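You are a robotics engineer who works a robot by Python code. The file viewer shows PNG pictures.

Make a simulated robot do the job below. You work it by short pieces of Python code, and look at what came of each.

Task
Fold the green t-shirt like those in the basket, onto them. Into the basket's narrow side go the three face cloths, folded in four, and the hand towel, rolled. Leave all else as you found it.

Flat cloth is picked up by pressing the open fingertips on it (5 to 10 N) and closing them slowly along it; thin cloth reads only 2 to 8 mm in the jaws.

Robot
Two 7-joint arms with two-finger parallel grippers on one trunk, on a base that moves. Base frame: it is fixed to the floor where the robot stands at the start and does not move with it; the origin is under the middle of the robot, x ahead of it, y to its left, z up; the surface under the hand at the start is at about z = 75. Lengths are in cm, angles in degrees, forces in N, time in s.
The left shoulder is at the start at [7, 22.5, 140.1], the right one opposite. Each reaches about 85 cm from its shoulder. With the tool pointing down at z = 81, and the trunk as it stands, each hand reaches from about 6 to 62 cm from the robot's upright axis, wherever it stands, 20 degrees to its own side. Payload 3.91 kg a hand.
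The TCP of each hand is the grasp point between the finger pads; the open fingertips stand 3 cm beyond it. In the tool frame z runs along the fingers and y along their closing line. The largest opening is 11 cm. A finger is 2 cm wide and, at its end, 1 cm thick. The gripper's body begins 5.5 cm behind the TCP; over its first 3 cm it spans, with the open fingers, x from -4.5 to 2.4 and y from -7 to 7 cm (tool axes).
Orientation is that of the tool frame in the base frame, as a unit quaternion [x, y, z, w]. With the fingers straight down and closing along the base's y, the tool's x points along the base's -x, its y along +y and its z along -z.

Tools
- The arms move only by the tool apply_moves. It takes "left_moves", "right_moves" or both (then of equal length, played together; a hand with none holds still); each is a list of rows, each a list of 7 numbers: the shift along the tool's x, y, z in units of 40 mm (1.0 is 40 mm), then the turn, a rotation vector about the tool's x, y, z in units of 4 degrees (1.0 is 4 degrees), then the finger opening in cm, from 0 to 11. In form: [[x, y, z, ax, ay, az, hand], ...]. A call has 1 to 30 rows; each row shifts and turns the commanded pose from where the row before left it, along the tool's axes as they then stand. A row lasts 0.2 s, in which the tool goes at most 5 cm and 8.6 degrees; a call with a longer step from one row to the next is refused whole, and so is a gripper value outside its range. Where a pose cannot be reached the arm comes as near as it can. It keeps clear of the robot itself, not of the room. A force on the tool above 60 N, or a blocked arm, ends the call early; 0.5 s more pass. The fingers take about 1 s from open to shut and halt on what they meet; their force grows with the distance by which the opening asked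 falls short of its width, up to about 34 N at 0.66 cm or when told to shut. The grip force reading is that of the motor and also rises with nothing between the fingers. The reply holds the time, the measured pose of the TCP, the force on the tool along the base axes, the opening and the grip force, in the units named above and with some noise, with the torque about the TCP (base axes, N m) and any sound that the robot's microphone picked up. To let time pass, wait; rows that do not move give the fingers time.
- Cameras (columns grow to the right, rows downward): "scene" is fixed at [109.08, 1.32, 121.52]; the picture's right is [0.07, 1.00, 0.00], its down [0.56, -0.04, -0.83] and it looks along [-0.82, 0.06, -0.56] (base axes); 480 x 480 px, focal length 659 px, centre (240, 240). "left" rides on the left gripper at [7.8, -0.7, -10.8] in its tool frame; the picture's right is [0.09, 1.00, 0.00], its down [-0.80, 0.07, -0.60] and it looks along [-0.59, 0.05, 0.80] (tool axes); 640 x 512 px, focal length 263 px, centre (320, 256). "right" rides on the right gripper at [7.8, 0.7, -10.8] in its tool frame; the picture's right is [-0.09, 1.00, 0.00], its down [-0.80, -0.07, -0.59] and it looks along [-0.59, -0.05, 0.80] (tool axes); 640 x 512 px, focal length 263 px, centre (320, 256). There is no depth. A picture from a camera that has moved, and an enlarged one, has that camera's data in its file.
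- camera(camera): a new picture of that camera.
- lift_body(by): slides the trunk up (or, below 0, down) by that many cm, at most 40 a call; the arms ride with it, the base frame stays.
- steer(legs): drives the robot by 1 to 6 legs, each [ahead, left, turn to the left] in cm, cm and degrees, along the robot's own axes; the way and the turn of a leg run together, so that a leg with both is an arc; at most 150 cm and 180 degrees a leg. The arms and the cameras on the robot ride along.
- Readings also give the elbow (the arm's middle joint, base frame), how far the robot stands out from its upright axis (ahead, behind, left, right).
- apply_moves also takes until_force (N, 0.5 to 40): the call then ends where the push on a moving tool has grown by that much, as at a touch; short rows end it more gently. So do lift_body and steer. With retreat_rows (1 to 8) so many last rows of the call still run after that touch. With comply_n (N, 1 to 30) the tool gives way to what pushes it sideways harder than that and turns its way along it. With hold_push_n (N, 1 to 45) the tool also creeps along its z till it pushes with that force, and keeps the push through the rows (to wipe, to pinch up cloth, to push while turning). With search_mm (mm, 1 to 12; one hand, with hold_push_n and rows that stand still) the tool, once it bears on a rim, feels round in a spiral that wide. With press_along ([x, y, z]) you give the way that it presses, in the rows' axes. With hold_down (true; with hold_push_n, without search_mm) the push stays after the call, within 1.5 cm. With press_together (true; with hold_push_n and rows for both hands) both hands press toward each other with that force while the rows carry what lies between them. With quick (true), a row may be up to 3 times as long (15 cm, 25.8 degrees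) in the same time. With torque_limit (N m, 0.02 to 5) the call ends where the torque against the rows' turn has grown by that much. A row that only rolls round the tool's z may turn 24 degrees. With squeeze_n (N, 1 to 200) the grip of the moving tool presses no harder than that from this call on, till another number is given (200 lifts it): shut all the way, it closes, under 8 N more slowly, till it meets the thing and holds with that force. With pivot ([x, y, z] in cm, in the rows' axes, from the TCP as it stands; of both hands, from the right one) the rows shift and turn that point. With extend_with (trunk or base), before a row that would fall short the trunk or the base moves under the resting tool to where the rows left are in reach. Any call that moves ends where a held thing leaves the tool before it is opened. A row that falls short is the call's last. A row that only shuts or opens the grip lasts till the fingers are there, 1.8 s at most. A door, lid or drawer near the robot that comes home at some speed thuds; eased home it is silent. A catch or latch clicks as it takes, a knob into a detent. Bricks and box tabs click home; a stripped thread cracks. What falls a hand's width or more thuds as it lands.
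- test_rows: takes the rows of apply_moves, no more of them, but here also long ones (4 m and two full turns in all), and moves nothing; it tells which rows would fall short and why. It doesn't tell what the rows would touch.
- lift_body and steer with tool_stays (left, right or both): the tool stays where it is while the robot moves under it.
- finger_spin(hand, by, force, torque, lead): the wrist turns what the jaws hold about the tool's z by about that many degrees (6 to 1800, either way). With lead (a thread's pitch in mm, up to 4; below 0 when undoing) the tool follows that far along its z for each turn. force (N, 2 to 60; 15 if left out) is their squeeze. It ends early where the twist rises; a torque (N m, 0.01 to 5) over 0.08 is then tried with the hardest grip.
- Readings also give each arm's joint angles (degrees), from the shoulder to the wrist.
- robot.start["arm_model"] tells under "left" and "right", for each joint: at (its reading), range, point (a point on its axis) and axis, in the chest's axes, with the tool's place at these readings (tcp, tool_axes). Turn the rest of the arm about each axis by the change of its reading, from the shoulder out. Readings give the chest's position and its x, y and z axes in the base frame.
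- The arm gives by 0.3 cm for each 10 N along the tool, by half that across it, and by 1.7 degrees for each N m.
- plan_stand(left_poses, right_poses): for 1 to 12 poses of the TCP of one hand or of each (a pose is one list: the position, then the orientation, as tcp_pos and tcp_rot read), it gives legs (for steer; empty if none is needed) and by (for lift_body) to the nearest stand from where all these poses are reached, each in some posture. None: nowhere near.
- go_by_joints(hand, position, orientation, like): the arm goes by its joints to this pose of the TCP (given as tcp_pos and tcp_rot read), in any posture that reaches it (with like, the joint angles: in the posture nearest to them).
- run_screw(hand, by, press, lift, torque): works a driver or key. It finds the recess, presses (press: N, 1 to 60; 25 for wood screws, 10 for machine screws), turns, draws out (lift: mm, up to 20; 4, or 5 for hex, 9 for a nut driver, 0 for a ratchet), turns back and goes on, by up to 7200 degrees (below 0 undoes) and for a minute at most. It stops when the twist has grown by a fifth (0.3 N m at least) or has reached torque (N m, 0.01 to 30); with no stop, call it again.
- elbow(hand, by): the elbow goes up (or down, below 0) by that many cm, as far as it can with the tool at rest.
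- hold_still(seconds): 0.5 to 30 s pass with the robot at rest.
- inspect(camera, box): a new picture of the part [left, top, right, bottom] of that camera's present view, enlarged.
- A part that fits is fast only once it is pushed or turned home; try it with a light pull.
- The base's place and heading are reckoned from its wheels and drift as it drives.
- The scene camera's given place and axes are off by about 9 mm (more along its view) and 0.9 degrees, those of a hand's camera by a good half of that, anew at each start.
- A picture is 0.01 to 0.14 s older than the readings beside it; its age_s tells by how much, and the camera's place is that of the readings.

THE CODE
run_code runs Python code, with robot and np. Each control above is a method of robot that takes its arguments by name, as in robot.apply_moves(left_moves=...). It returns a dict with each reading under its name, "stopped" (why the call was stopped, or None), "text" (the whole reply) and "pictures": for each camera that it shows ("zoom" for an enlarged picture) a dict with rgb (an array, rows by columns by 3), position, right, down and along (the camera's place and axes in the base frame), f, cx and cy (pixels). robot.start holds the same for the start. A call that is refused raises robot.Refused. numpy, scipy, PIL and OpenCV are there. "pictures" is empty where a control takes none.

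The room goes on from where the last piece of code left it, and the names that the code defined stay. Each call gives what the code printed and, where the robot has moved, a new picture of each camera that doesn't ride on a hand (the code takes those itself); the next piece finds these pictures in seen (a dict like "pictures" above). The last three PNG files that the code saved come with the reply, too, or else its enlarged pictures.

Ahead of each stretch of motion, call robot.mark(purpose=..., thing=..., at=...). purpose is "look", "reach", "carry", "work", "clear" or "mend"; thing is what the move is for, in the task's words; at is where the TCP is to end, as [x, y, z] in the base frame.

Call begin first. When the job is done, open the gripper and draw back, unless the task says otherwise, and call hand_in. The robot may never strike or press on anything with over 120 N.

Request:
begin()

```text
The code runs in /workdir/runs/start0.
clock: 0.0
left_tcp_pos: [48.84, 25.15, 92.0]
left_tcp_rot: [0.0, 1.0, -0.001, -0.001]
left_contact_force: [0.0, 0.0, 0.0]
left_wrist_torque: [0.0, 0.0, 0.0]
left_gripper_width: 11.0
left_gripper_force: 0.1
left_joint angles: [6.9, 0.3, 4.3, 87.4, -2.8, -94.1, -1.5]
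left_elbow: [12.6, 22.8, 110.5]
right_tcp_pos: [42.0, -14.19, 92.76]
right_tcp_rot: [-0.002, 1.0, 0.0, 0.0]
right_contact_force: [0.0, 0.0, 0.0]
right_wrist_torque: [0.0, 0.0, 0.0]
right_gripper_width: 11.0
right_gripper_force: 0.0
right_joint angles: [-4.4, 1.1, -13.5, 100.7, 0.4, -96.1, 13.0]
right_elbow: [6.7, -22.6, 110.0]
trunk travel left (down, up): [-89.6, 4.4]
robot x, y, heading: [-0.25, 0.22, -0.2]
stands out: [53.0, 26.0, 32.0, 28.0]
chest position: [0.42, 0.04, 140.03]
chest axes: [[1.0, 0.0, -0.003], [0.0, 1.0, -0.0003], [0.003, 0.0003, 1.0]]
at 0 s; pictures: scene
```

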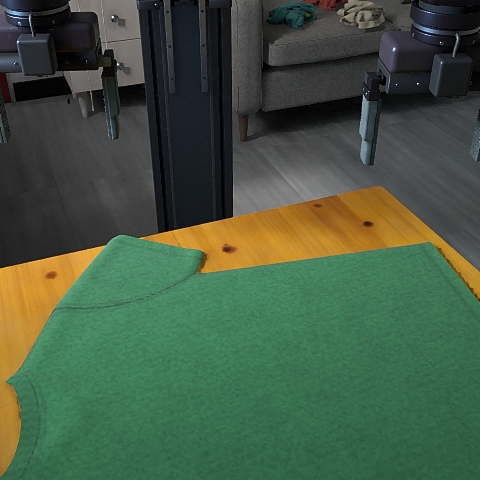

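```python
from PIL import Image
import json
def save(p,name):
    Image.fromarray(p['rgb']).save(name)
L=robot.camera(camera='left'); R=robot.camera(camera='right')
print(L['text']); 
for k,v in L['pictures']['left'].items():
    if k!='rgb': print(k,v)
save(L['pictures']['left'],'l0.png'); save(R['pictures']['right'],'r0.png')
print({k:(v if k!='pictures' else None) for k,v in robot.start.items()})
```

```text
taken
position [ 41.09  24.51 102.83]
right [-8.740e-02  9.962e-01 -2.000e-04]
down [0.8015 0.0705 0.5937]
along [ 0.5915  0.0517 -0.8046]
f 262.8
cx 320.0
cy 256.0
age_s 0.105
{'stopped': None, 'text': 'clock: 0.0\nleft_tcp_pos: [48.84, 25.15, 92.0]\nleft_tcp_rot: [0.0, 1.0, -0.001, -0.001]\nleft_contact_force: [0.0, 0.0, 0.0]\nleft_wrist_torque: [0.0, 0.0, 0.0]\nleft_gripper_width: 11.0\nleft_gripper_force: 0.1\nleft_joint angles: [6.9, 0.3, 4.3, 87.4, -2.8, -94.1, -1.5]\nleft_elbow: [12.6, 22.8, 110.5]\nright_tcp_pos: [42.0, -14.19, 92.76]\nright_tcp_rot: [-0.002, 1.0, 0.0, 0.0]\nright_contact_force: [0.0, 0.0, 0.0]\nright_wrist_torque: [0.0, 0.0, 0.0]\nright_gripper_width: 11.0\nright_gripper_force: 0.0\nright_joint angles: [-4.4, 1.1, -13.5, 100.7, 0.4, -96.1, 13.0]\nright_elbow: [6.7, -22.6, 110.0]\ntrunk travel left (down, up): [-89.6, 4.4]\nrobot x, y, heading: [-0.25, 0.22, -0.2]\nstands out: [53.0, 26.0, 32.0, 28.0]\nchest position: [0.42, 0.04, 140.03]\nchest axes: [[1.0, 0.0, -0.003], [0.0, 1.0, -0.0003], [0.003, 0.0003, 1.0]]', 'clock': 0.0, 'left_tcp_pos': [48.84, 25.15, 92.0], 'left_tcp_rot': [0.0, 1.0, -0.001, -0.001], 'left_contact_force': [0.0, 0.0, 0.0], 'left_wrist_torque': [0.0, 0.0, 0.0], 'left_gripper_width': 11.0, 'left_gripper_force': 0.1, 'left_joint angles': [6.9, 0.3, 4.3, 87.4, -2.8, -94.1, -1.5], 'left_elbow': [12.6, 22.8, 110.5], 'right_tcp_pos':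 [42.0, -14.19, 92.76], 'right_tcp_rot': [-0.002, 1.0, 0.0, 0.0], 'right_contact_force': [0.0, 0.0, 0.0], 'right_wrist_torque': [0.0, 0.0, 0.0], 'right_gripper_width': 11.0, 'right_gripper_force': 0.0, 'right_joint angles': [-4.4, 1.1, -13.5, 100.7, 0.4, -96.1, 13.0], 'right_elbow': [6.7, -22.6, 110.0], 'trunk travel left (down, up)': [-89.6, 4.4], 'robot x, y, heading': [-0.25, 0.22, -0.2], 'stands out': [53.0, 26.0, 32.0, 28.0], 'chest position': [0.42, 0.04, 140.03], 'chest axes': [[1.0, 0.0, -0.003], [0.0, 1.0, -0.0003], [0.003, 0.0003, 1.0]], 'pictures': None, 'arm_model': {'left': {'at': [6.86, 0.26, 4.32, 87.38, -2.77, -94.14, -1.54], 'range': [[-66.0, 170.0], [-23.0, 147.0], [-147.0, 147.0], [2.0, 144.0], [-84.0, 84.0], [-115.0, 115.0], [-172.0, 172.0]], 'point': [[6.58, 15.46, 0.04], [6.58, 22.46, 0.05], [7.68, 22.5, -8.89], [12.23, 22.75, -29.48], [40.72, 24.9, -29.29], [48.19, 25.1, -28.71], [48.22, 25.1, -34.21]], 'axis': [[0.0, -1.0, -0.0003], [0.9925, 0.0, 0.1224], [-0.1224, -0.0048, 0.9925], [0.0753, -0.9972, 0.0045], [-0.077, -0.0013, 0.997], [0.027, -0.9996, 0.0008], [-0.0049, 0.0006, 1.0]], 'slides': [False, False, False, False, False, False, False], 'tcp': [48.29, 25.09, -47.71], 'tool_axes': [[-1.0, -0.0002, -0.0049], [-0.0002, 1.0, -0.0006], [0.0049, -0.0006, -1.0]]}, 'right': {'at': [-4.35, 1.13, -13.53, 100.71, 0.41, -96.06, 13.01], 'range': [[-66.0, 170.0], [-23.0, 147.0], [-147.0, 147.0], [2.0, 144.0], [-84.0, 84.0], [-115.0, 115.0], [-172.0, 172.0]], 'point': [[6.58, -15.54, 0.03], [6.58, -22.54, 0.03], [5.92, -22.72, -8.94], [6.33, -22.66, -30.03], [34.08, -15.96, -28.85], [41.34, -14.26, -28.02], [41.37, -14.25, -33.52]], 'axis': [[0.0, -1.0, -0.0003], [-0.9973, 0.0, 0.0729], [-0.0729, -0.0194, -0.9972], [0.2347, -0.9721, 0.0018], [0.1085, 0.0244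, -0.9938], [0.2279, -0.9737, 0.001], [0.0057, 0.0003, -1.0]], 'slides': [False, False, False, False, False, False, False], 'tcp': [41.44, -14.25, -47.02], 'tool_axes': [[-1.0, -0.0028, -0.0057], [-0.0028, 1.0, 0.0003], [0.0057, 0.0003, -1.0]]}}}
at 0 s; pictures: l0.png, r0.png
```

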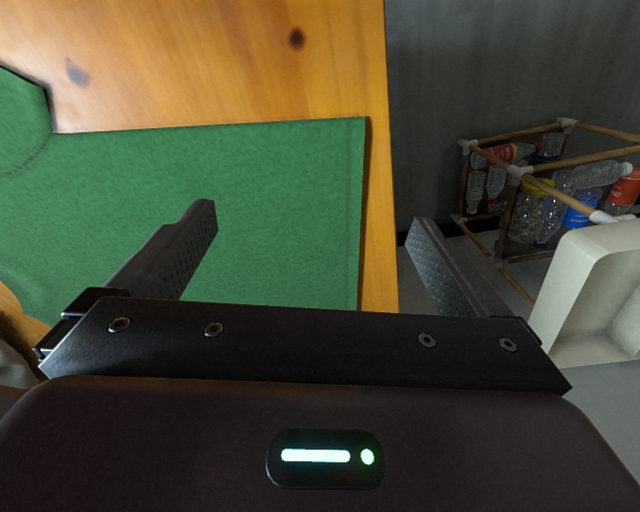

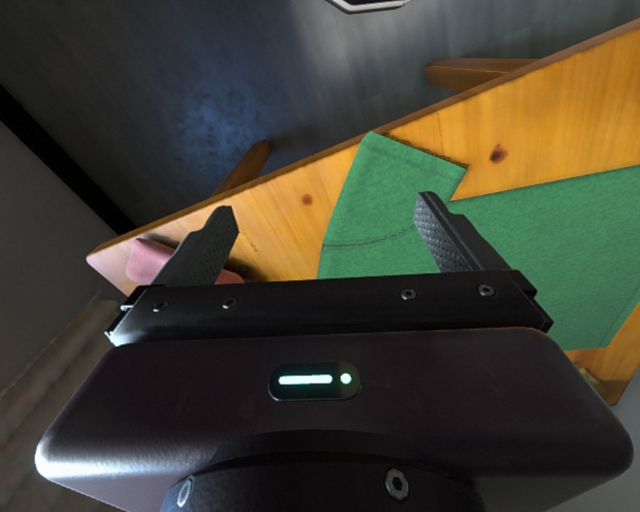

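```python
import cv2
from scipy.spatial.transform import Rotation as Rot
def ray(p,u,v):
    d=np.array(p['along'])+np.array(p['right'])*(u-p['cx'])/p['f']+np.array(p['down'])*(v-p['cy'])/p['f']
    return np.array(p['position'],float),d
def onz(p,u,v,z=75.):
    o,d=ray(p,u,v); return o+d*(z-o[2])/d[2]
def proj(p,P):
    P=np.asarray(P,float)-np.array(p['position'])
    w=P@np.array(p['along'])
    return np.stack([p['cx']+p['f']*(P@np.array(p['right']))/w,p['cy']+p['f']*(P@np.array(p['down']))/w],-1),w
def ortho(p,xr,yr,s=6,z=75.,grid=10):
    # top view: up = +x, left = +y
    xs=np.arange(xr[1],xr[0],-1/s); ys=np.arange(yr[1],yr[0],-1/s)
    X,Y=np.meshgrid(xs,ys,indexing='ij')
    uv,w=proj(p,np.stack([X,Y,np.full_like(X,z)],-1))
    uv[w<=0]=-1
    im=cv2.remap(np.ascontiguousarray(p['rgb']),uv[...,0].astype('f4'),uv[...,1].astype('f4'),cv2.INTER_LINEAR)
    if grid: im=drawgrid(im,xr,yr,s,grid)
    return im
def drawgrid(im,xr,yr,s,grid):
    im=im.copy(); ov=im.copy()
    for x in np.arange(np.ceil(xr[0]/grid)*grid,xr[1],grid):
        r=int(round((xr[1]-x)*s)); cv2.line(ov,(0,r),(im.shape[1],r),(255,255,255),1)
    for y in np.arange(np.ceil(yr[0]/grid)*grid,yr[1],grid):
        c=int(round((yr[1]-y)*s)); cv2.line(ov,(c,0),(c,im.shape[0]),(255,255,255),1)
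    im=cv2.addWeighted(im,0.7,ov,0.3,0)
    for x in np.arange(np.ceil(xr[0]/grid)*grid,xr[1],grid):
        r=int(round((xr[1]-x)*s)); cv2.putText(im,'%g'%x,(2,r-2),0,0.4,(255,255,0),1)
    for y in np.arange(np.ceil(yr[0]/grid)*grid,yr[1],grid):
        c=int(round((yr[1]-y)*s)); cv2.putText(im,'%g'%y,(c+2,12),0,0.4,(255,255,0),1)
    return im
def sv(im,n): Image.fromarray(im).save(n)
S0=robot.start['pictures']['scene']; L0=L['pictures']['left']; R0=R['pictures']['right']
for n,p in (('a',S0),('b',L0),('c',R0)):
    sv(ortho(p,(0,130),(-100,60),5),n+'.png')
print({k:v for k,v in R0.items() if k!='rgb'})
```

```text
{'position': array([ 34.3 , -13.57, 103.56]), 'right': array([8.580e-02, 9.964e-01, 8.000e-04]), 'down': array([ 0.8013, -0.0694,  0.5942]), 'along': array([ 0.5922, -0.0504, -0.8043]), 'f': 262.8, 'cx': 320.0, 'cy': 256.0, 'age_s': 0.106}
at 0 s; pictures: a.png, b.png, c.png
```

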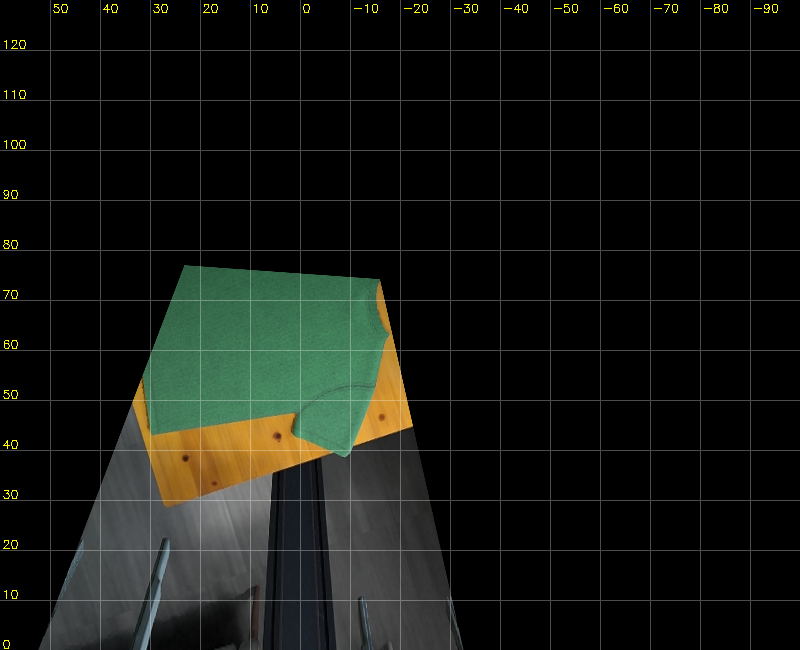

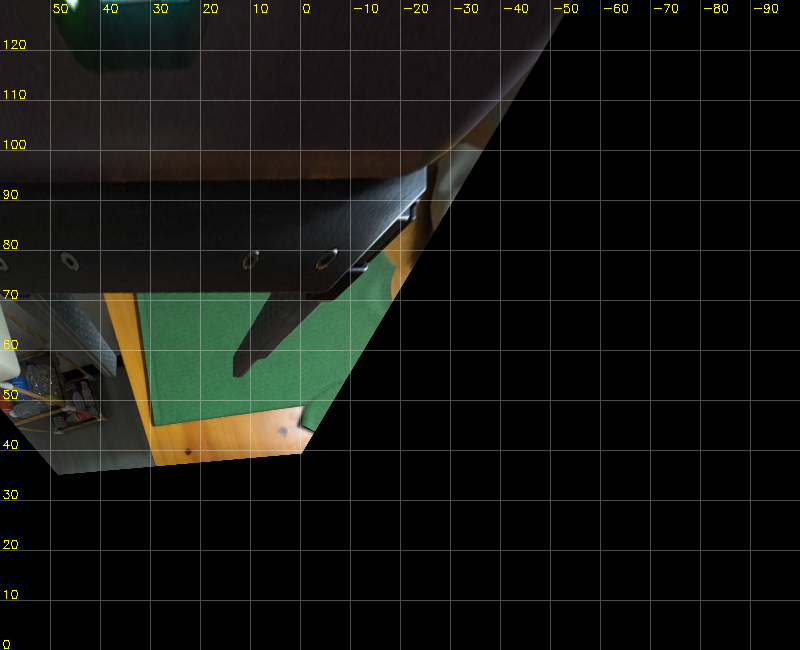

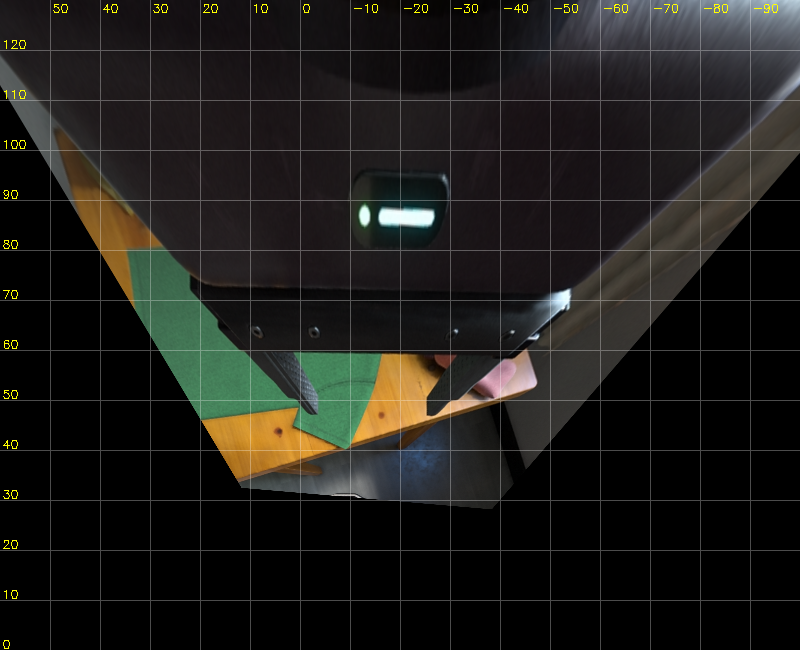

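```python
a=robot.inspect(camera='left',box=[0,240,160,420]); save(a['pictures']['zoom'],'a.png')
a=robot.inspect(camera='right',box=[60,180,300,340]); save(a['pictures']['zoom'],'b.png')
a=robot.inspect(camera='left',box=[400,80,640,400]); save(a['pictures']['zoom'],'c.png')
print(a['text'])
for dz in (20,25,30,35):
    n=8
    print(dz,robot.test_rows(right_moves=[[-8/4/n,0,-dz/4/n,0,0,0,11]]*n)['text'])
```

```text
1.60 times; it has an f, cx and cy of its own
20 right hand would fall short: row 3, 4, 5, 6, 7, 8 (row 3: the arm would meet the robot's body; short by 2.7 cm and 0.0 degrees; another posture of the arm reaches the last pose; with extend_with the robot looks for a place from which the rows are in reach)
25 right hand would fall short: row 2, 3, 4, 5, 6, 7, 8 (row 2: the arm would meet the robot's body; short by 1.8 cm and 0.0 degrees; another posture of the arm reaches the last pose; with extend_with the robot looks for a place from which the rows are in reach)
30 right hand would fall short: row 2, 3, 4, 5, 6, 7, 8 (row 2: the arm would meet the robot's body; short by 2.9 cm and 0.0 degrees; another posture of the arm reaches the last pose; with extend_with the robot looks for a place from which the rows are in reach)
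35 right hand would fall short: row 2, 3, 4, 5, 6, 7, 8 (row 2: the arm would meet the robot's body; short by 4.4 cm and 0.0 degrees; another posture of the arm reaches the last pose; with extend_with the robot looks for a place from which the rows are in reach)
at 0 s; pictures: scene, a.png, b.png, c.png
```

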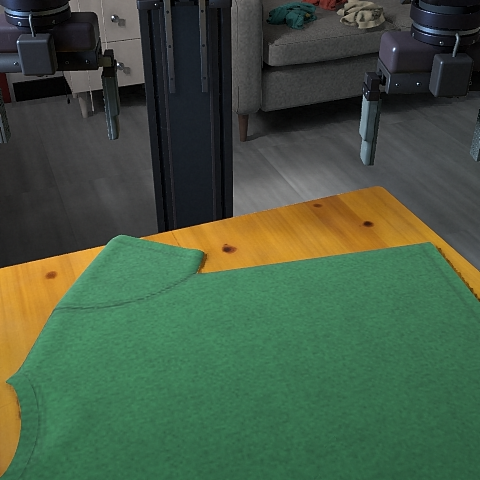

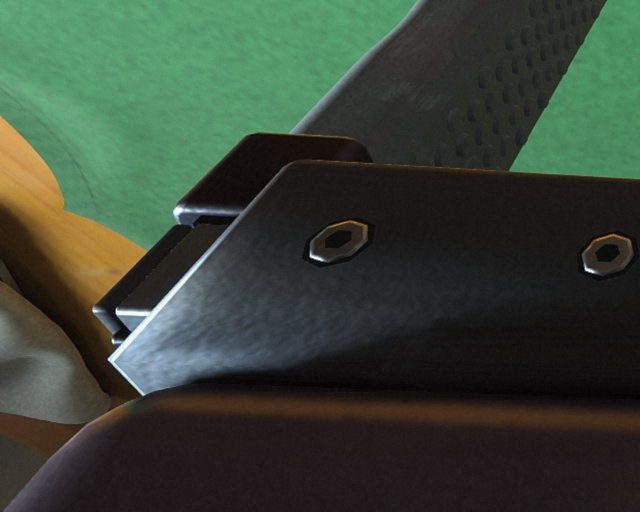

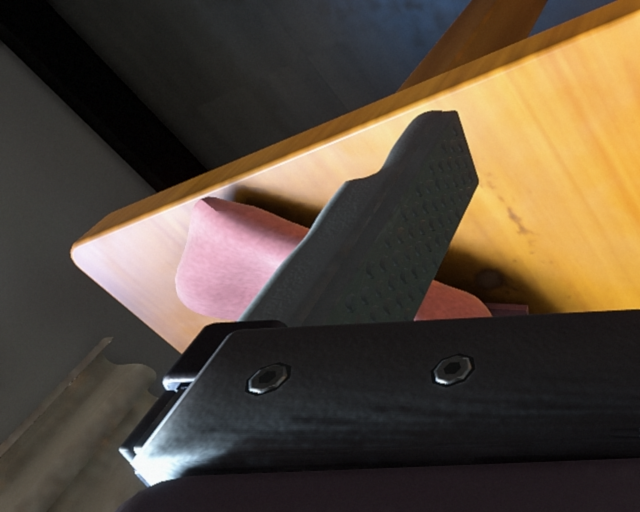

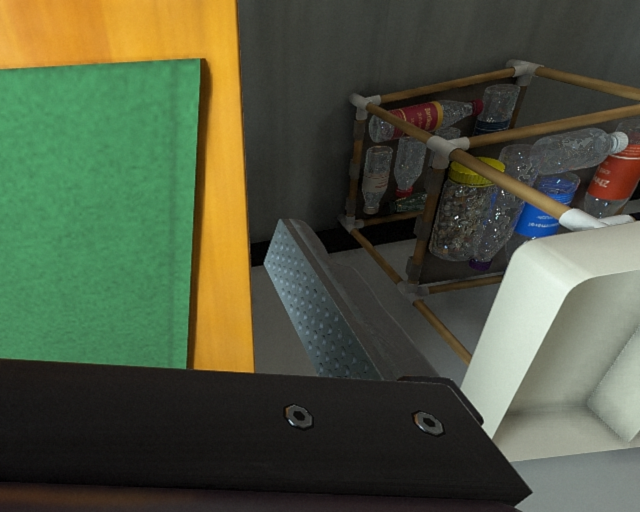

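```python
from scipy.spatial.transform import Slerp
ST={}
def upd(r):
    for k,v in r.items():
        if k not in('pictures','text','stopped'): ST[k]=v
    return r
upd(robot.start)
RD=Rot.from_quat([0,1,0,0])
def ori(yaw=0,tilt=0,roll=0):
    # yaw about base z; tilt>0: fingers lean forward (about hand's closing axis); roll>0: fingers lean to hand's left
    return Rot.from_euler('z',yaw,degrees=True)*Rot.from_euler('y',-tilt,degrees=True)*Rot.from_euler('x',roll,degrees=True)*RD
def pose(h): return np.array(ST[h+'_tcp_pos'],float),Rot.from_quat(ST[h+'_tcp_rot'])
GW={'left':11.,'right':11.}
def torows(p0,R0,poses):
    rows=[]
    for p,Rr,w in poses:
        d=R0.inv().apply(np.array(p,float)-p0)/4
        a=(R0.inv()*Rr).as_rotvec(degrees=True)/4
        rows.append([float(x) for x in (*d,*a,w)]); p0=np.array(p,float);R0=Rr
    return rows
def nrows(p0,R0,p1,R1,v=4.0,av=7.0):
    return max(1,int(np.ceil(max(np.linalg.norm(np.array(p1)-p0)/v,np.degrees((R0.inv()*R1).magnitude())/av))))
def seg(p0,R0,w0,p1,R1,w1,n,ease=True):
    t=np.arange(1,n+1)/n
    if ease and n>=4: t=0.6*t+0.4*(0.5-0.5*np.cos(np.pi*t))
    sl=Slerp([0,1],Rot.concatenate([R0,R1]))
    return [(p0+(np.array(p1,float)-p0)*s,sl(min(1,s)),w0+(w1-w0)*s) for s in t]
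def brief(r):
    s='t=%.1f stop=%s'%(r.get('clock',0),r.get('stopped'))
    for h in('left','right'):
        if h+'_tcp_pos' in r: s+='\n %s p=%s q=%s F=%s w=%s gf=%s j=%s'%(h,r[h+'_tcp_pos'],r[h+'_tcp_rot'],r[h+'_contact_force'],r[h+'_gripper_width'],r[h+'_gripper_force'],r.get(h+'_joint angles'))
    print(s)
def plan(h,p1,R1,w=None,n=None):
    p0,R0=pose(h); w=GW[h] if w is None else w
    n=n or nrows(p0,R0,p1,R1,3.8,6.6)
    return torows(p0,R0,seg(p0,R0,GW[h],p1,R1,w,n))
for h,p,o in (('right',[55,-20,112],ori(0,25)),('right',[58,-22,118],ori(0,25)),('right',[55,-18,115],ori(-10,30)),('left',[55,30,115],ori(15,25)),('left',[55,32,118],ori(25,25)),('left',[55,30,122],ori(25,30))):
    print(h,p,robot.test_rows(**{h+'_moves':plan(h,p,o)})['text'])
for uv in ((565,235),(545,365),(640,230),(470,145),(568,123),(457,218)):
    print(uv,[onz(L0,*uv,z).round(0) for z in (0,30,45,60,75)])
```

```text
right [55, -20, 112] every row is in reach
right [58, -22, 118] right hand would fall short: row 4, 5, 6, 7, 8, 9 (row 4: the arm would meet the robot's body; short by 1.9 cm and 2.0 degrees; another posture of the arm reaches the last pose; with extend_with the robot looks for a place from which the rows are in reach)
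right [55, -18, 115] every row is in reach
left [55, 30, 115] left hand would fall short: row 4, 5, 6 (row 4: the arm would meet the robot's body; short by 1.9 cm and 2.0 degrees; another posture of the arm reaches the last pose; with extend_with the robot looks for a place from which the rows are in reach)
left [55, 32, 118] left hand would fall short: row 4, 5 (row 4: the arm would meet the robot's body; short by 1.1 cm and 1.0 degrees; another posture of the arm reaches the last pose; with extend_with the robot looks for a place from which the rows are in reach)
left [55, 30, 122] left hand would fall short: row 5, 6 (row 5: the arm would meet the robot's body; short by 4.1 cm and 5.0 degrees; another posture of the arm reaches the last pose; with extend_with the robot looks for a place from which the rows are in reach)
(565, 235) [array([ 95., 142.,   0.]), array([ 79., 108.,  30.]), array([71., 91., 45.]), array([64., 73., 60.]), array([56., 56., 75.])]
(545, 365) [array([197., 196.,   0.]), array([152., 146.,  30.]), array([129., 121.,  45.]), array([106.,  96.,  60.]), array([83., 71., 75.])]
(640, 230) [array([ 89., 174.,   0.]), array([ 75., 131.,  30.]), array([ 68., 109.,  45.]), array([61., 87., 60.]), array([54., 65., 75.])]
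(470, 145) [array([61., 82.,  0.]), array([55., 65., 30.]), array([52., 57., 45.]), array([49., 48., 60.]), array([46., 40., 75.])]
(568, 123) [array([ 51., 113.,   0.]), array([48., 88., 30.]), array([46., 75., 45.]), array([45., 62., 60.]), array([44., 49., 75.])]
(457, 218) [array([91., 89.,  0.]), array([76., 70., 30.]), array([69., 61., 45.]), array([62., 51., 60.]), array([55., 42., 75.])]
at 0 s; pictures: scene
```

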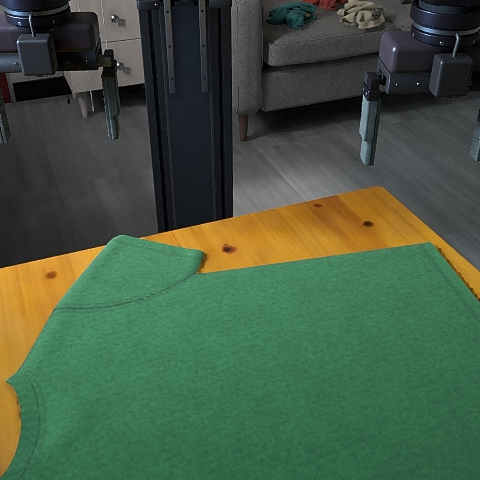

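```python
def go2(lp=None,rp=None,n=None,test=False,**kw):
    # lp/rp = (pos, rot, width)
    ns=[]
    for h,t in (('left',lp),('right',rp)):
        if t is not None:
            p0,R0=pose(h); ns.append(nrows(p0,R0,t[0],t[1],3.8,6.6))
    n=n or max(ns); a={}
    for h,t in (('left',lp),('right',rp)):
        if t is not None: a[h+'_moves']=plan(h,t[0],t[1],t[2],n)
    if test: print(robot.test_rows(**a)['text']); return
    r=upd(robot.apply_moves(**a,**kw))
    for h,t in (('left',lp),('right',rp)):
        if t is not None and t[2] is not None: GW[h]=t[2]
    brief(r); return r
def cam(h):
    r=robot.camera(camera=h); return r['pictures'][h]
lp=([56,30,113],ori(22,33),11); rp=([55,-18,115],ori(-10,30),11)
t=robot.test_rows(left_moves=plan('left',*lp,n=8),right_moves=plan('right',*rp,n=8))['text']; print(t)
if 'short' not in t:
    robot.mark(purpose='look',thing='basket, face cloths and hand towel',at=rp[0])
    go2(lp,rp,n=8)
    L1=cam('left');R1=cam('right'); save(L1,'l.png'); save(R1,'r.png')
```

```text
every row is in reach
t=2.9 stop=None
 left p=[55.87, 29.92, 113.04] q=[-0.183, 0.941, 0.055, 0.279] F=[-0.7, 1.6, -0.4] w=11.0 gf=0.1 j=[10.9, 14.3, -3.5, 112.1, 8.4, -92.1, 18.5]
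 right p=[54.87, -18.05, 115.04] q=[0.083, 0.962, -0.023, 0.259] F=[1.3, 2.3, -0.6] w=11.0 gf=0.1 j=[15.4, 9.9, -15.6, 114.4, 3.5, -99.3, 22.6]
at 3 s; pictures: scene, l.png, r.png
```

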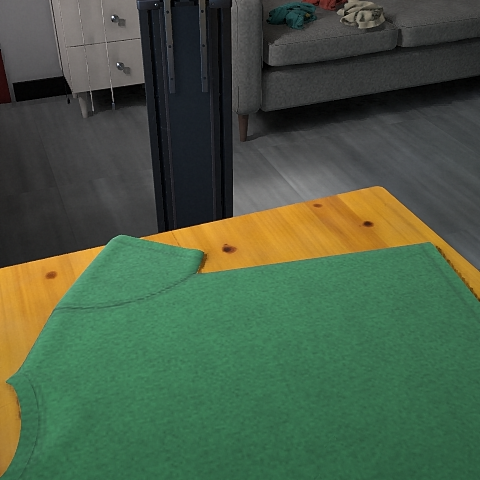

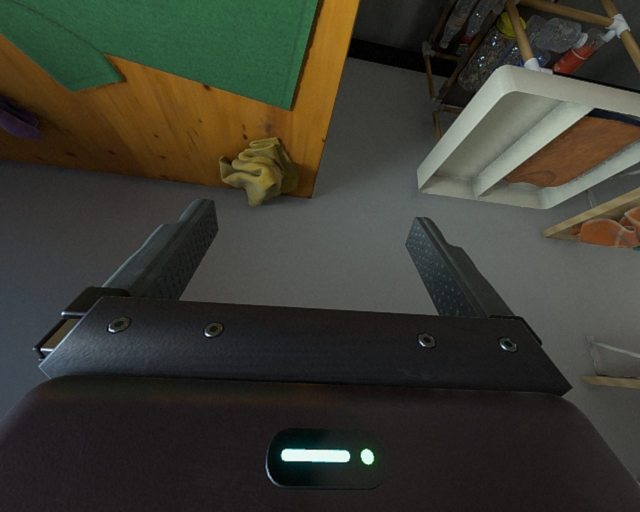

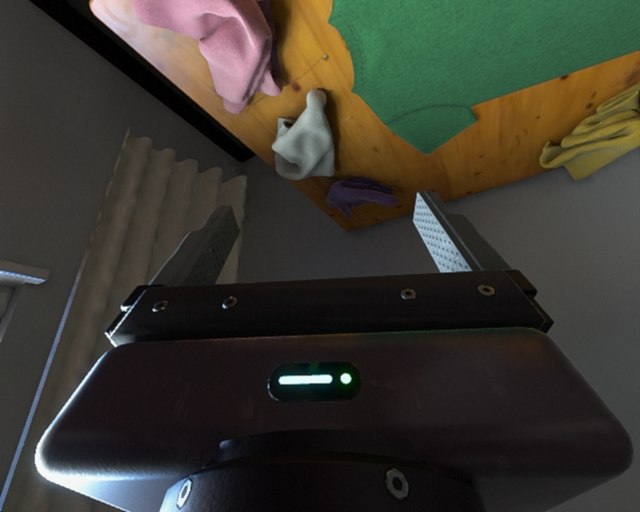

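```python
a=ortho(L1,(20,140),(-60,70),6,grid=0); b=ortho(R1,(20,140),(-60,70),6,grid=0)
sv(drawgrid(a,(20,140),(-60,70),6,10),'a.png'); sv(drawgrid(b,(20,140),(-60,70),6,10),'b.png')
z=robot.inspect(camera='left',box=[400,40,640,240]); ZB=z['pictures']['zoom']; sv(ZB['rgb'][::-1,::-1].copy(),'c.png')
```

```text
at 3 s; pictures: a.png, b.png, c.png
```

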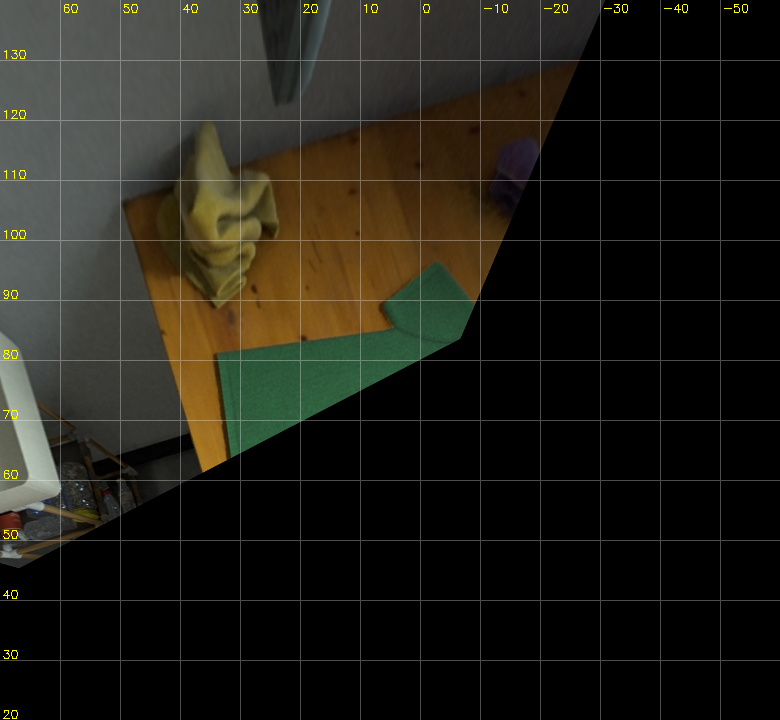

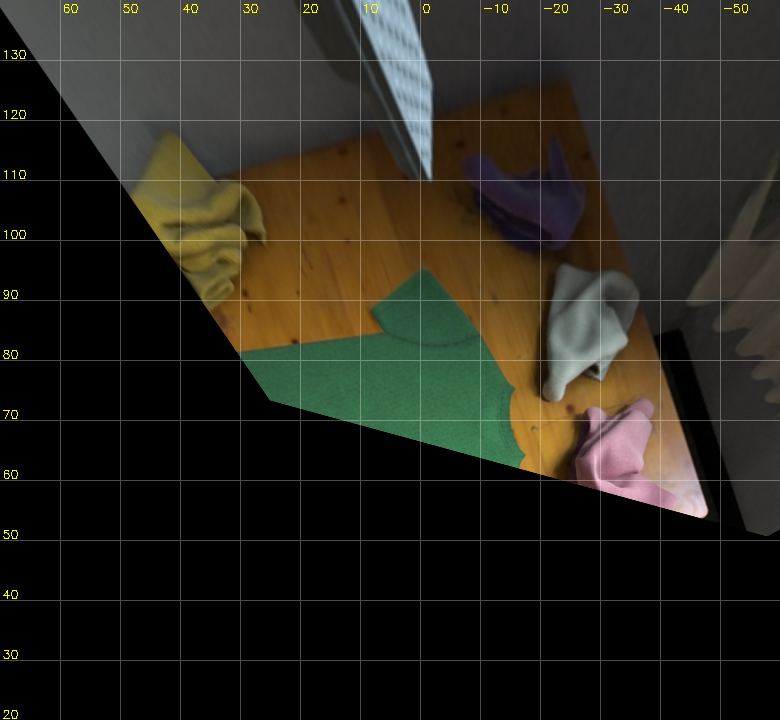

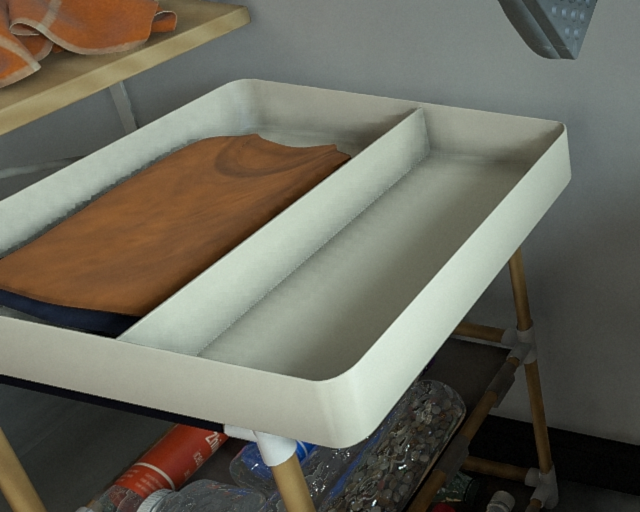

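```python
def zoom(c,box,name=None,flip=True):
    z=robot.inspect(camera=c,box=[int(b) for b in box])['pictures']['zoom']
    if name: sv(z['rgb'][::-1,::-1].copy() if flip and c!='scene' else z['rgb'],name)
    return z
def tri(*obs):
    A=np.zeros((3,3));b=np.zeros(3)
    for p,u,v in obs:
        o,d=ray(p,u,v); d=d/np.linalg.norm(d); M=np.eye(3)-np.outer(d,d); A+=M; b+=M@o
    X=np.linalg.solve(A,b)
    return X,[round(float(np.linalg.norm(proj(p,X)[0]-[u,v])),1) for p,u,v in obs]
z1=zoom('left',[490,90,640,210],'a.png')
z2=zoom('left',[495,140,575,204],'b.png')
z3=zoom('left',[560,80,640,144],'c.png')
print(tri((L0,568,233),(L1,504,66)))
print(tri((L0,541,365),(L1,418,166)))
```

```text
(array([61.71838672, 71.06609365, 62.42576899]), [0.7, 0.6])
(array([76.62056452, 62.15072449, 79.68301365]), [3.7, 2.6])
at 3 s; pictures: a.png, b.png, c.png
```

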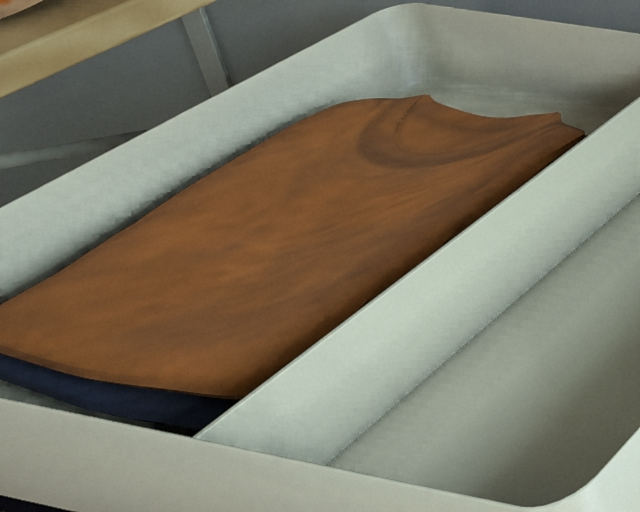

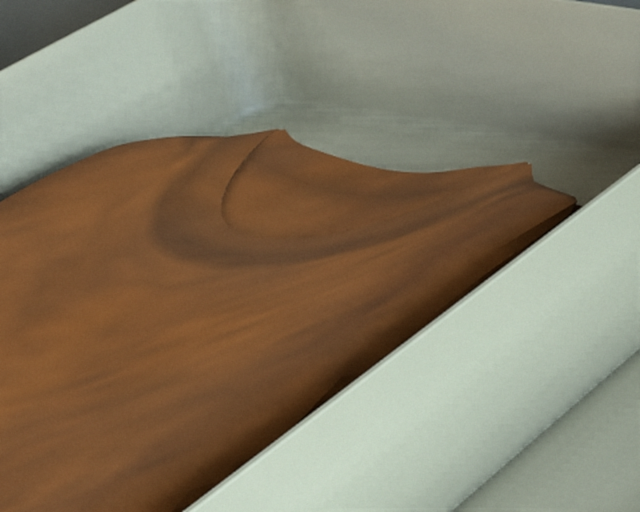

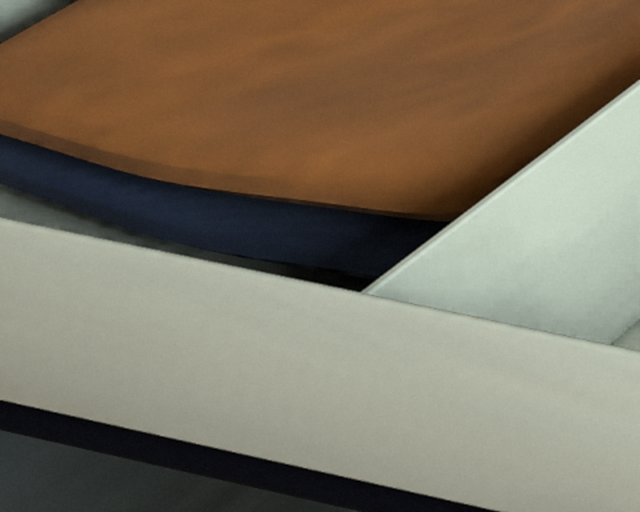

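```python
def fl(u,v): return 639-u,511-v
X,e=tri((L0,599,258),(ZB,*fl(325,381)));print(X,e)
for zz in (69,70,71,72):
    print(zz,[onz(ZB,*fl(*uv),zz).round(1)[:2] for uv in ((325,381),(565,123),(240,79),(118,338),(421,108),(0,316),(0,199))])
for zz in (65,66,67):
    print(zz,[onz(ZB,*fl(*uv),zz).round(1)[:2] for uv in ((256,134),(335,146),(0,288),(140,318),(190,143))])
sv(ortho(ZB,(45,125),(55,125),10,z=66,grid=5),'a.png')
sv(ortho(ZB,(45,125),(55,125),10,z=X[2],grid=5),'b.png')
```

```text
[61.59808093 70.50063531 69.91037787] [3.4, 6.6]
69 [array([61.6, 71.7]), array([94.5, 81.2]), array([ 81. , 124.2]), array([56.3, 89.2]), array([88.1, 98.6]), array([52.9, 99.6]), array([ 58.1, 118.3])]
70 [array([61.3, 70.7]), array([93.5, 80. ]), array([ 80.2, 122.1]), array([56.1, 87.9]), array([87.2, 97.1]), array([52.8, 98.1]), array([ 57.9, 116.4])]
71 [array([60.9, 69.8]), array([92.5, 78.8]), array([ 79.5, 120.1]), array([55.8, 86.5]), array([86.3, 95.6]), array([52.6, 96.6]), array([ 57.6, 114.5])]
72 [array([60.6, 68.8]), array([91.4, 77.7]), array([ 78.8, 118. ]), array([55.6, 85.2]), array([85.4, 94. ]), array([52.4, 95. ]), array([ 57.3, 112.6])]
65 [array([ 78.1, 116.4]), array([ 81.4, 105.8]), array([ 54.8, 109.9]), array([59. , 95.4]), array([ 73.4, 120.9])]
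66 [array([ 77.5, 114.6]), array([ 80.7, 104.3]), array([ 54.6, 108.3]), array([58.8, 94. ]), array([ 72.9, 119.1])]
67 [array([ 76.9, 112.9]), array([ 80. , 102.8]), array([ 54.4, 106.7]), array([58.5, 92.7]), array([ 72.3, 117.3])]
at 3 s; pictures: a.png, b.png
```

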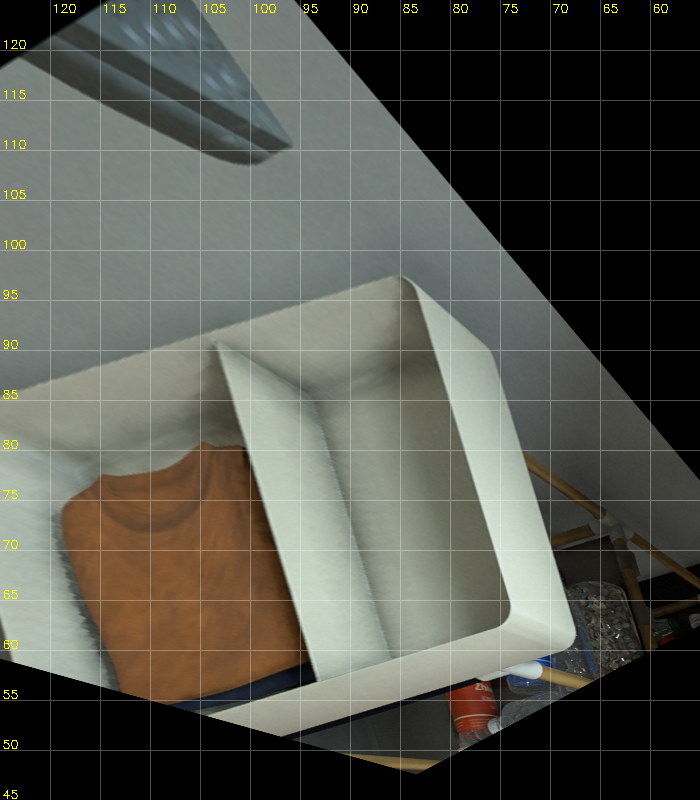

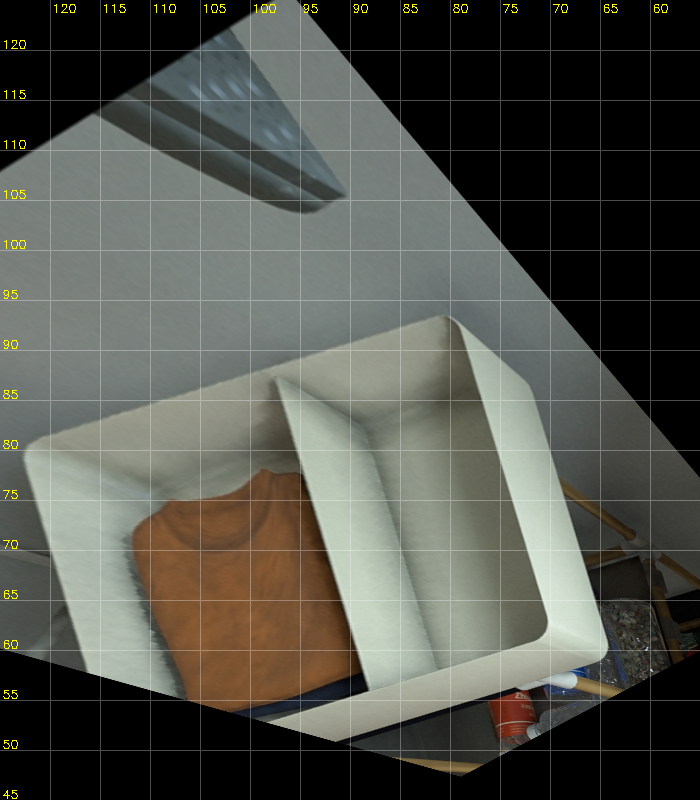

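```python
def base(): return np.array(ST['robot x, y, heading'],float)
def leg(frm,to):
    th=(to[2]-frm[2]); D=np.array(to[:2],float)-np.array(frm[:2],float)
    a=np.radians(frm[2]+th/2); c,s=np.cos(a),np.sin(a)
    w=np.array([c*D[0]+s*D[1],-s*D[0]+c*D[1]])
    h=np.radians(th/2); w/= (np.sin(h)/h if abs(h)>1e-6 else 1)
    return [float(w[0]),float(w[1]),float(th)]
def drive(*tos,**kw):
    f=base(); legs=[]
    for t in tos: legs.append(leg(f,t)); f=t
    r=upd(robot.steer(legs=legs,**kw)); brief(r); print(' base',r['robot x, y, heading'],'out',r['stands out']); return r
def lift(by,**kw):
    r=upd(robot.lift_body(by=by,**kw)); brief(r); print(' chest',r['chest position'],r['left_elbow'],r['right_elbow']); return r
TH=17.; U=np.array([np.cos(np.radians(TH)),np.sin(np.radians(TH))]); V=np.array([-U[1],U[0]]); D0=35.8
def T(d,t,z=None):
    p=U*(d+D0)+V*t
    return p if z is None else np.array([p[0],p[1],z])
def Ti(p): return np.array([np.dot(p[:2],U)-D0,np.dot(p[:2],V)])
for n,p,uvs in (('S',S0,[(0,268),(378,186),(479,300)]),('R0',R0,[(87,258),(372,133),(639,21)]),('L0',L0,[(384,0),(398,312)]),('L1',L1,[(359,0),(312,197)]),('R1',R1,[(347,230),(92,5)])):
    print(n,[Ti(onz(p,*uv)).round(1) for uv in uvs])
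print('legs',[Ti(onz(R0,*uv,0)).round(1) for uv in ((262,145),(430,72))])
robot.mark(purpose='reach',thing='green t-shirt',at=[45,27,88])
drive([*T(-26,-3),TH])
lift(-13)
```

```text
S [array([  0.5, -34.6]), array([-0.4, 17.1]), array([25.7, 14.3])]
R0 [array([  1.1, -60.3]), array([  0.3, -20.3]), array([0.3, 2.1])]
L0 [array([ 7.9, 17. ]), array([43.9, 16.8])]
L1 [array([33.5, 16.8]), array([79.8, 16.9])]
R1 [array([ 77.4, -60.1]), array([  2.2, -60.9])]
legs [array([  8.2, -52.4]), array([8.8, 9. ])]
t=4.8 stop=None
 left p=[55.22, 45.06, 113.02] q=[-0.323, 0.903, 0.097, 0.268] F=[-1.6, 0.1, -0.3] w=11.0 gf=0.1 j=[10.9, 14.2, -3.4, 112.1, 8.4, -92.1, 18.4]
 right p=[68.56, -1.06, 115.02] q=[-0.063, 0.964, 0.016, 0.259] F=[-1.0, 2.5, 0.1] w=11.0 gf=0.1 j=[15.4, 9.9, -15.5, 114.5, 3.5, -99.3, 22.6]
 base [10.78, -0.29, 17.4] out [61.0, 26.0, 37.0, 33.0]
t=7.0 stop=None
 left p=[55.11, 45.05, 100.14] q=[-0.323, 0.902, 0.097, 0.269] F=[-0.8, 1.5, 0.6] w=11.0 gf=0.0 j=[11.0, 14.3, -3.4, 112.0, 8.6, -92.1, 18.2]
 right p=[68.48, -1.14, 102.11] q=[-0.063, 0.964, 0.016, 0.259] F=[-0.1, 2.4, -0.2] w=11.0 gf=0.0 j=[15.5, 9.8, -15.5, 114.4, 3.5, -99.3, 22.5]
 chest [11.13, -0.07, 127.06] [15.7, 32.5, 98.9] [34.9, -21.1, 99.0]
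at 7 s; pictures: scene
```

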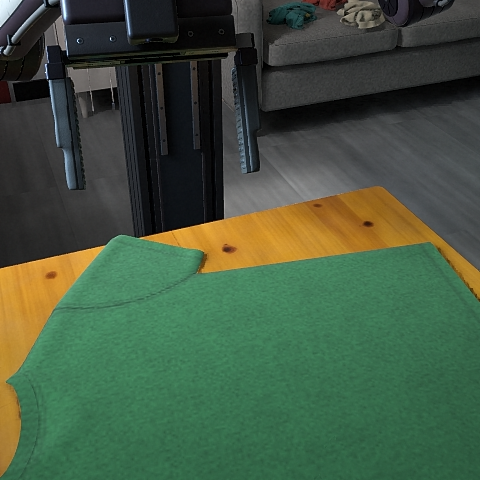

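```python
L2=cam('left');R2=cam('right');S2=seen['scene']
lp=([47,27.5,88],ori(-83),7); rp=([44,-4,88],ori(85),7)
t=robot.test_rows(left_moves=plan('left',*lp,n=17),right_moves=plan('right',*rp,n=17))['text']; print(t)
save(L2,'l.png');save(R2,'r.png')
```

```text
right hand would fall short: row 4, 5, 6, 7, 8, 9, 10, 11, 12, 13, 14, 15, 16, 17 (row 4: the arm would meet the robot's body; short by 1.5 cm and 4.0 degrees; another posture of the arm reaches the last pose; with extend_with the robot looks for a place from which the rows are in reach)
at 7 s; pictures: scene, l.png, r.png
```

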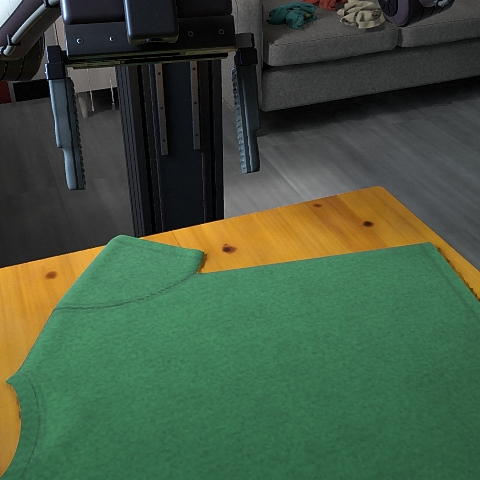

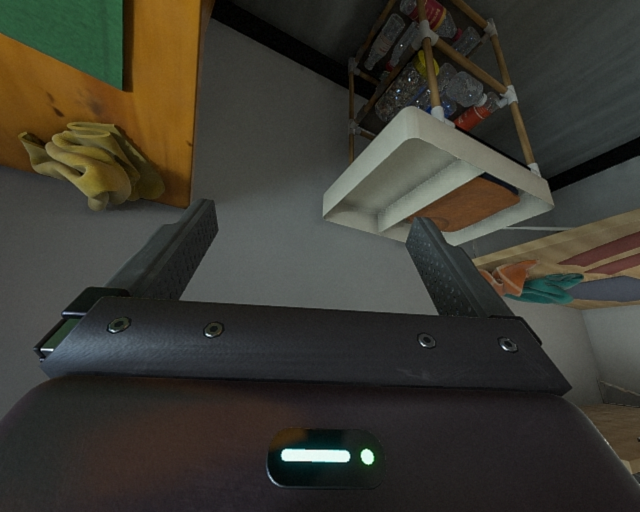

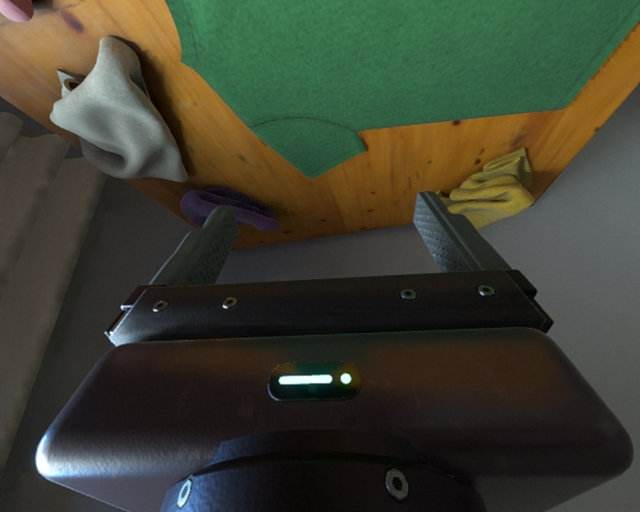

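```python
from scipy.interpolate import PchipInterpolator
from scipy.spatial.transform import RotationSpline
AM=robot.start['arm_model']
def fk(h,q,chest=None):
    m=AM[h]; Rr=Rot.identity(); t=np.zeros(3); pts=[]
    for i in range(7):
        ax=np.array(m['axis'][i]);ax=ax/np.linalg.norm(ax); p=np.array(m['point'][i])
        pts.append(Rr.apply(p)+t)
        Ri=Rot.from_rotvec(ax*np.radians(q[i]-m['at'][i]))
        t=Rr.apply(p-Ri.apply(p))+t; Rr=Rr*Ri
    tcp=Rr.apply(m['tcp'])+t; Rt=Rr*Rot.from_matrix(np.array(m['tool_axes']).T)
    cp,cR=chest or (np.array(ST['chest position']),Rot.from_matrix(np.array(ST['chest axes']).T))
    return cp+cR.apply(tcp),cR*Rt,[cp+cR.apply(p) for p in pts]
for h in('left','right'):
    p,Rr,pts=fk(h,ST[h+'_joint angles']); print(p,ST[h+'_tcp_pos'],Rr.as_quat(),pts[3])
def path(h,wps,ns=None,v=3.8,av=6.8,start=None):
    # wps: list of (pos,rot,width); smooth (pchip) path through them
    p0,R0_=start or pose(h); P=[np.array(p0,float)];Rs=[R0_];W=[GW[h]]
    for p,r,w in wps:
        P.append(np.array(p,float)); Rs.append(Rs[-1] if r is None else r); W.append(W[-1] if w is None else w)
    if ns is None: ns=[nrows(P[i],Rs[i],P[i+1],Rs[i+1],v,av) for i in range(len(wps))]
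    K=np.concatenate([[0],np.cumsum(ns)]); t=np.arange(1,K[-1]+1)
    pp=PchipInterpolator(K,np.array(P))(t) if len(K)>2 else np.array([P[0]+(P[1]-P[0])*s/K[-1] for s in t])
    rr=Slerp(K,Rot.concatenate(Rs))(t); ww=np.interp(t,K,W)
    return torows(p0,R0_,[(pp[i],rr[i],ww[i]) for i in range(len(t))])
def need(h,wps,v,av,start=None):
    p0,R0_=start or pose(h); out=[]
    for p,r,w in wps:
        r=R0_ if r is None else r; out.append(nrows(p0,R0_,p,r,v,av)); p0=np.array(p,float);R0_=r
    return out
def mv(L=None,R=None,ns=None,test=False,v=3.6,av=7.5,quiet=False,force=False,**kw):
    hs=[(h,w) for h,w in(('left',L),('right',R)) if w]
    if ns is None: ns=np.max([need(h,w,v,av) for h,w in hs],0).tolist()
    a={h+'_moves':path(h,w,ns) for h,w in hs}
    if sum(ns)>30: raise Exception('too many rows %s'%ns)
    t=robot.test_rows(**a)['text']
    if test or ('short' in t and not force):
        print(ns,t)
        if not test: raise Exception('not in reach')
        return 'short' not in t
    r=upd(robot.apply_moves(**a,**kw))
    for h,w in hs: GW[h]=a[h+'_moves'][-1][6]
    if not quiet or r['stopped']: brief(r)
    return r
for mid in ([56,-4,92],[54,-6,92]):
  for o in (ori(45,20),ori(55,10),ori(35,25)):
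    mv(L=[([51,35,93],ori(-25,12),9),lp],R=[(mid,o,9),rp],test=True)
ZB2=zoom('left',[315,85,565,265],'a.png')
sv(ortho(ZB2,(40,105),(60,130),11,z=70,grid=5),'b.png')
```

```text
[ 54.76819793  44.94700612 100.31121026] [55.11, 45.05, 100.14] [-0.32290002  0.90202313  0.097242    0.26950665] [15.69604148 32.52403576 98.89081527]
[ 68.14545905  -1.24220535 102.26905023] [68.48, -1.14, 102.11] [-0.06333079  0.96316146  0.01703902  0.26080432] [ 34.82625114 -21.08340279  99.01925761]
[9, 8] left hand would fall short: row 4, 5, 6, 7, 8, 9, 10, 11, 12, 13, 14, 15, 16, 17 (row 4: the arm would meet the robot's body; short by 1.4 cm and 7.0 degrees; another posture of the arm reaches the last pose; with extend_with the robot looks for a place from which the rows are in reach)
right hand would fall short: row 4, 5, 7, 8, 9, 10, 11, 12, 13, 14, 15, 16, 17 (row 4: the arm would meet the robot's body; short by 1.9 cm and 4.0 degrees; another posture of the arm reaches the last pose; with extend_with the robot looks for a place from which the rows are in reach)
[9, 8] left hand would fall short: row 4, 5, 6, 7, 8, 9, 10, 11, 12, 13, 14, 15, 16, 17 (row 4: the arm would meet the robot's body; short by 1.4 cm and 7.0 degrees; another posture of the arm reaches the last pose; with extend_with the robot looks for a place from which the rows are in reach)
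right hand would fall short: row 3, 4, 5, 6, 7, 8, 9, 10, 11, 12, 13, 14, 15, 16, 17 (row 3: the arm would meet the robot's body; short by 1.9 cm and 6.0 degrees; another posture of the arm reaches the last pose; with extend_with the robot looks for a place from which the rows are in reach)
[9, 8] left hand would fall short: row 4, 5, 6, 7, 8, 9, 10, 11, 12, 13, 14, 15, 16, 17 (row 4: the arm would meet the robot's body; short by 1.4 cm and 7.0 degrees; another posture of the arm reaches the last pose; with extend_with the robot looks for a place from which the rows are in reach)
[9, 8] left hand would fall short: row 4, 5, 6, 7, 8, 9, 10, 11, 12, 13, 14, 15, 16, 17 (row 4: the arm would meet the robot's body; short by 1.4 cm and 7.0 degrees; another posture of the arm reaches the last pose; with extend_with the robot looks for a place from which the rows are in reach)
right hand would fall short: row 4, 5, 6, 7, 8, 9, 10, 11, 12, 13, 14, 15, 16, 17 (row 4: the arm would meet the robot's body; short by 2.2 cm and 4.0 degrees; another posture of the arm reaches the last pose; with extend_with the robot looks for a place from which the rows are in reach)
[9, 8] left hand would fall short: row 4, 5, 6, 7, 8, 9, 10, 11, 12, 13, 14, 15, 16, 17 (row 4: the arm would meet the robot's body; short by 1.4 cm and 7.0 degrees; another posture of the arm reaches the last pose; with extend_with the robot looks for a place from which the rows are in reach)
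right hand would fall short: row 2, 3, 4, 6, 7, 8, 9, 10, 11, 12, 13, 14, 15, 16, 17 (row 2: the arm would meet the robot's body; short by 2.2 cm and 5.0 degrees; another posture of the arm reaches the last pose; with extend_with the robot looks for a place from which the rows are in reach)
[9, 8] left hand would fall short: row 4, 5, 6, 7, 8, 9, 10, 11, 12, 13, 14, 15, 16, 17 (row 4: the arm would meet the robot's body; short by 1.4 cm and 7.0 degrees; another posture of the arm reaches the last pose; with extend_with the robot looks for a place from which the rows are in reach)
at 7 s; pictures: scene, a.png, b.png
```

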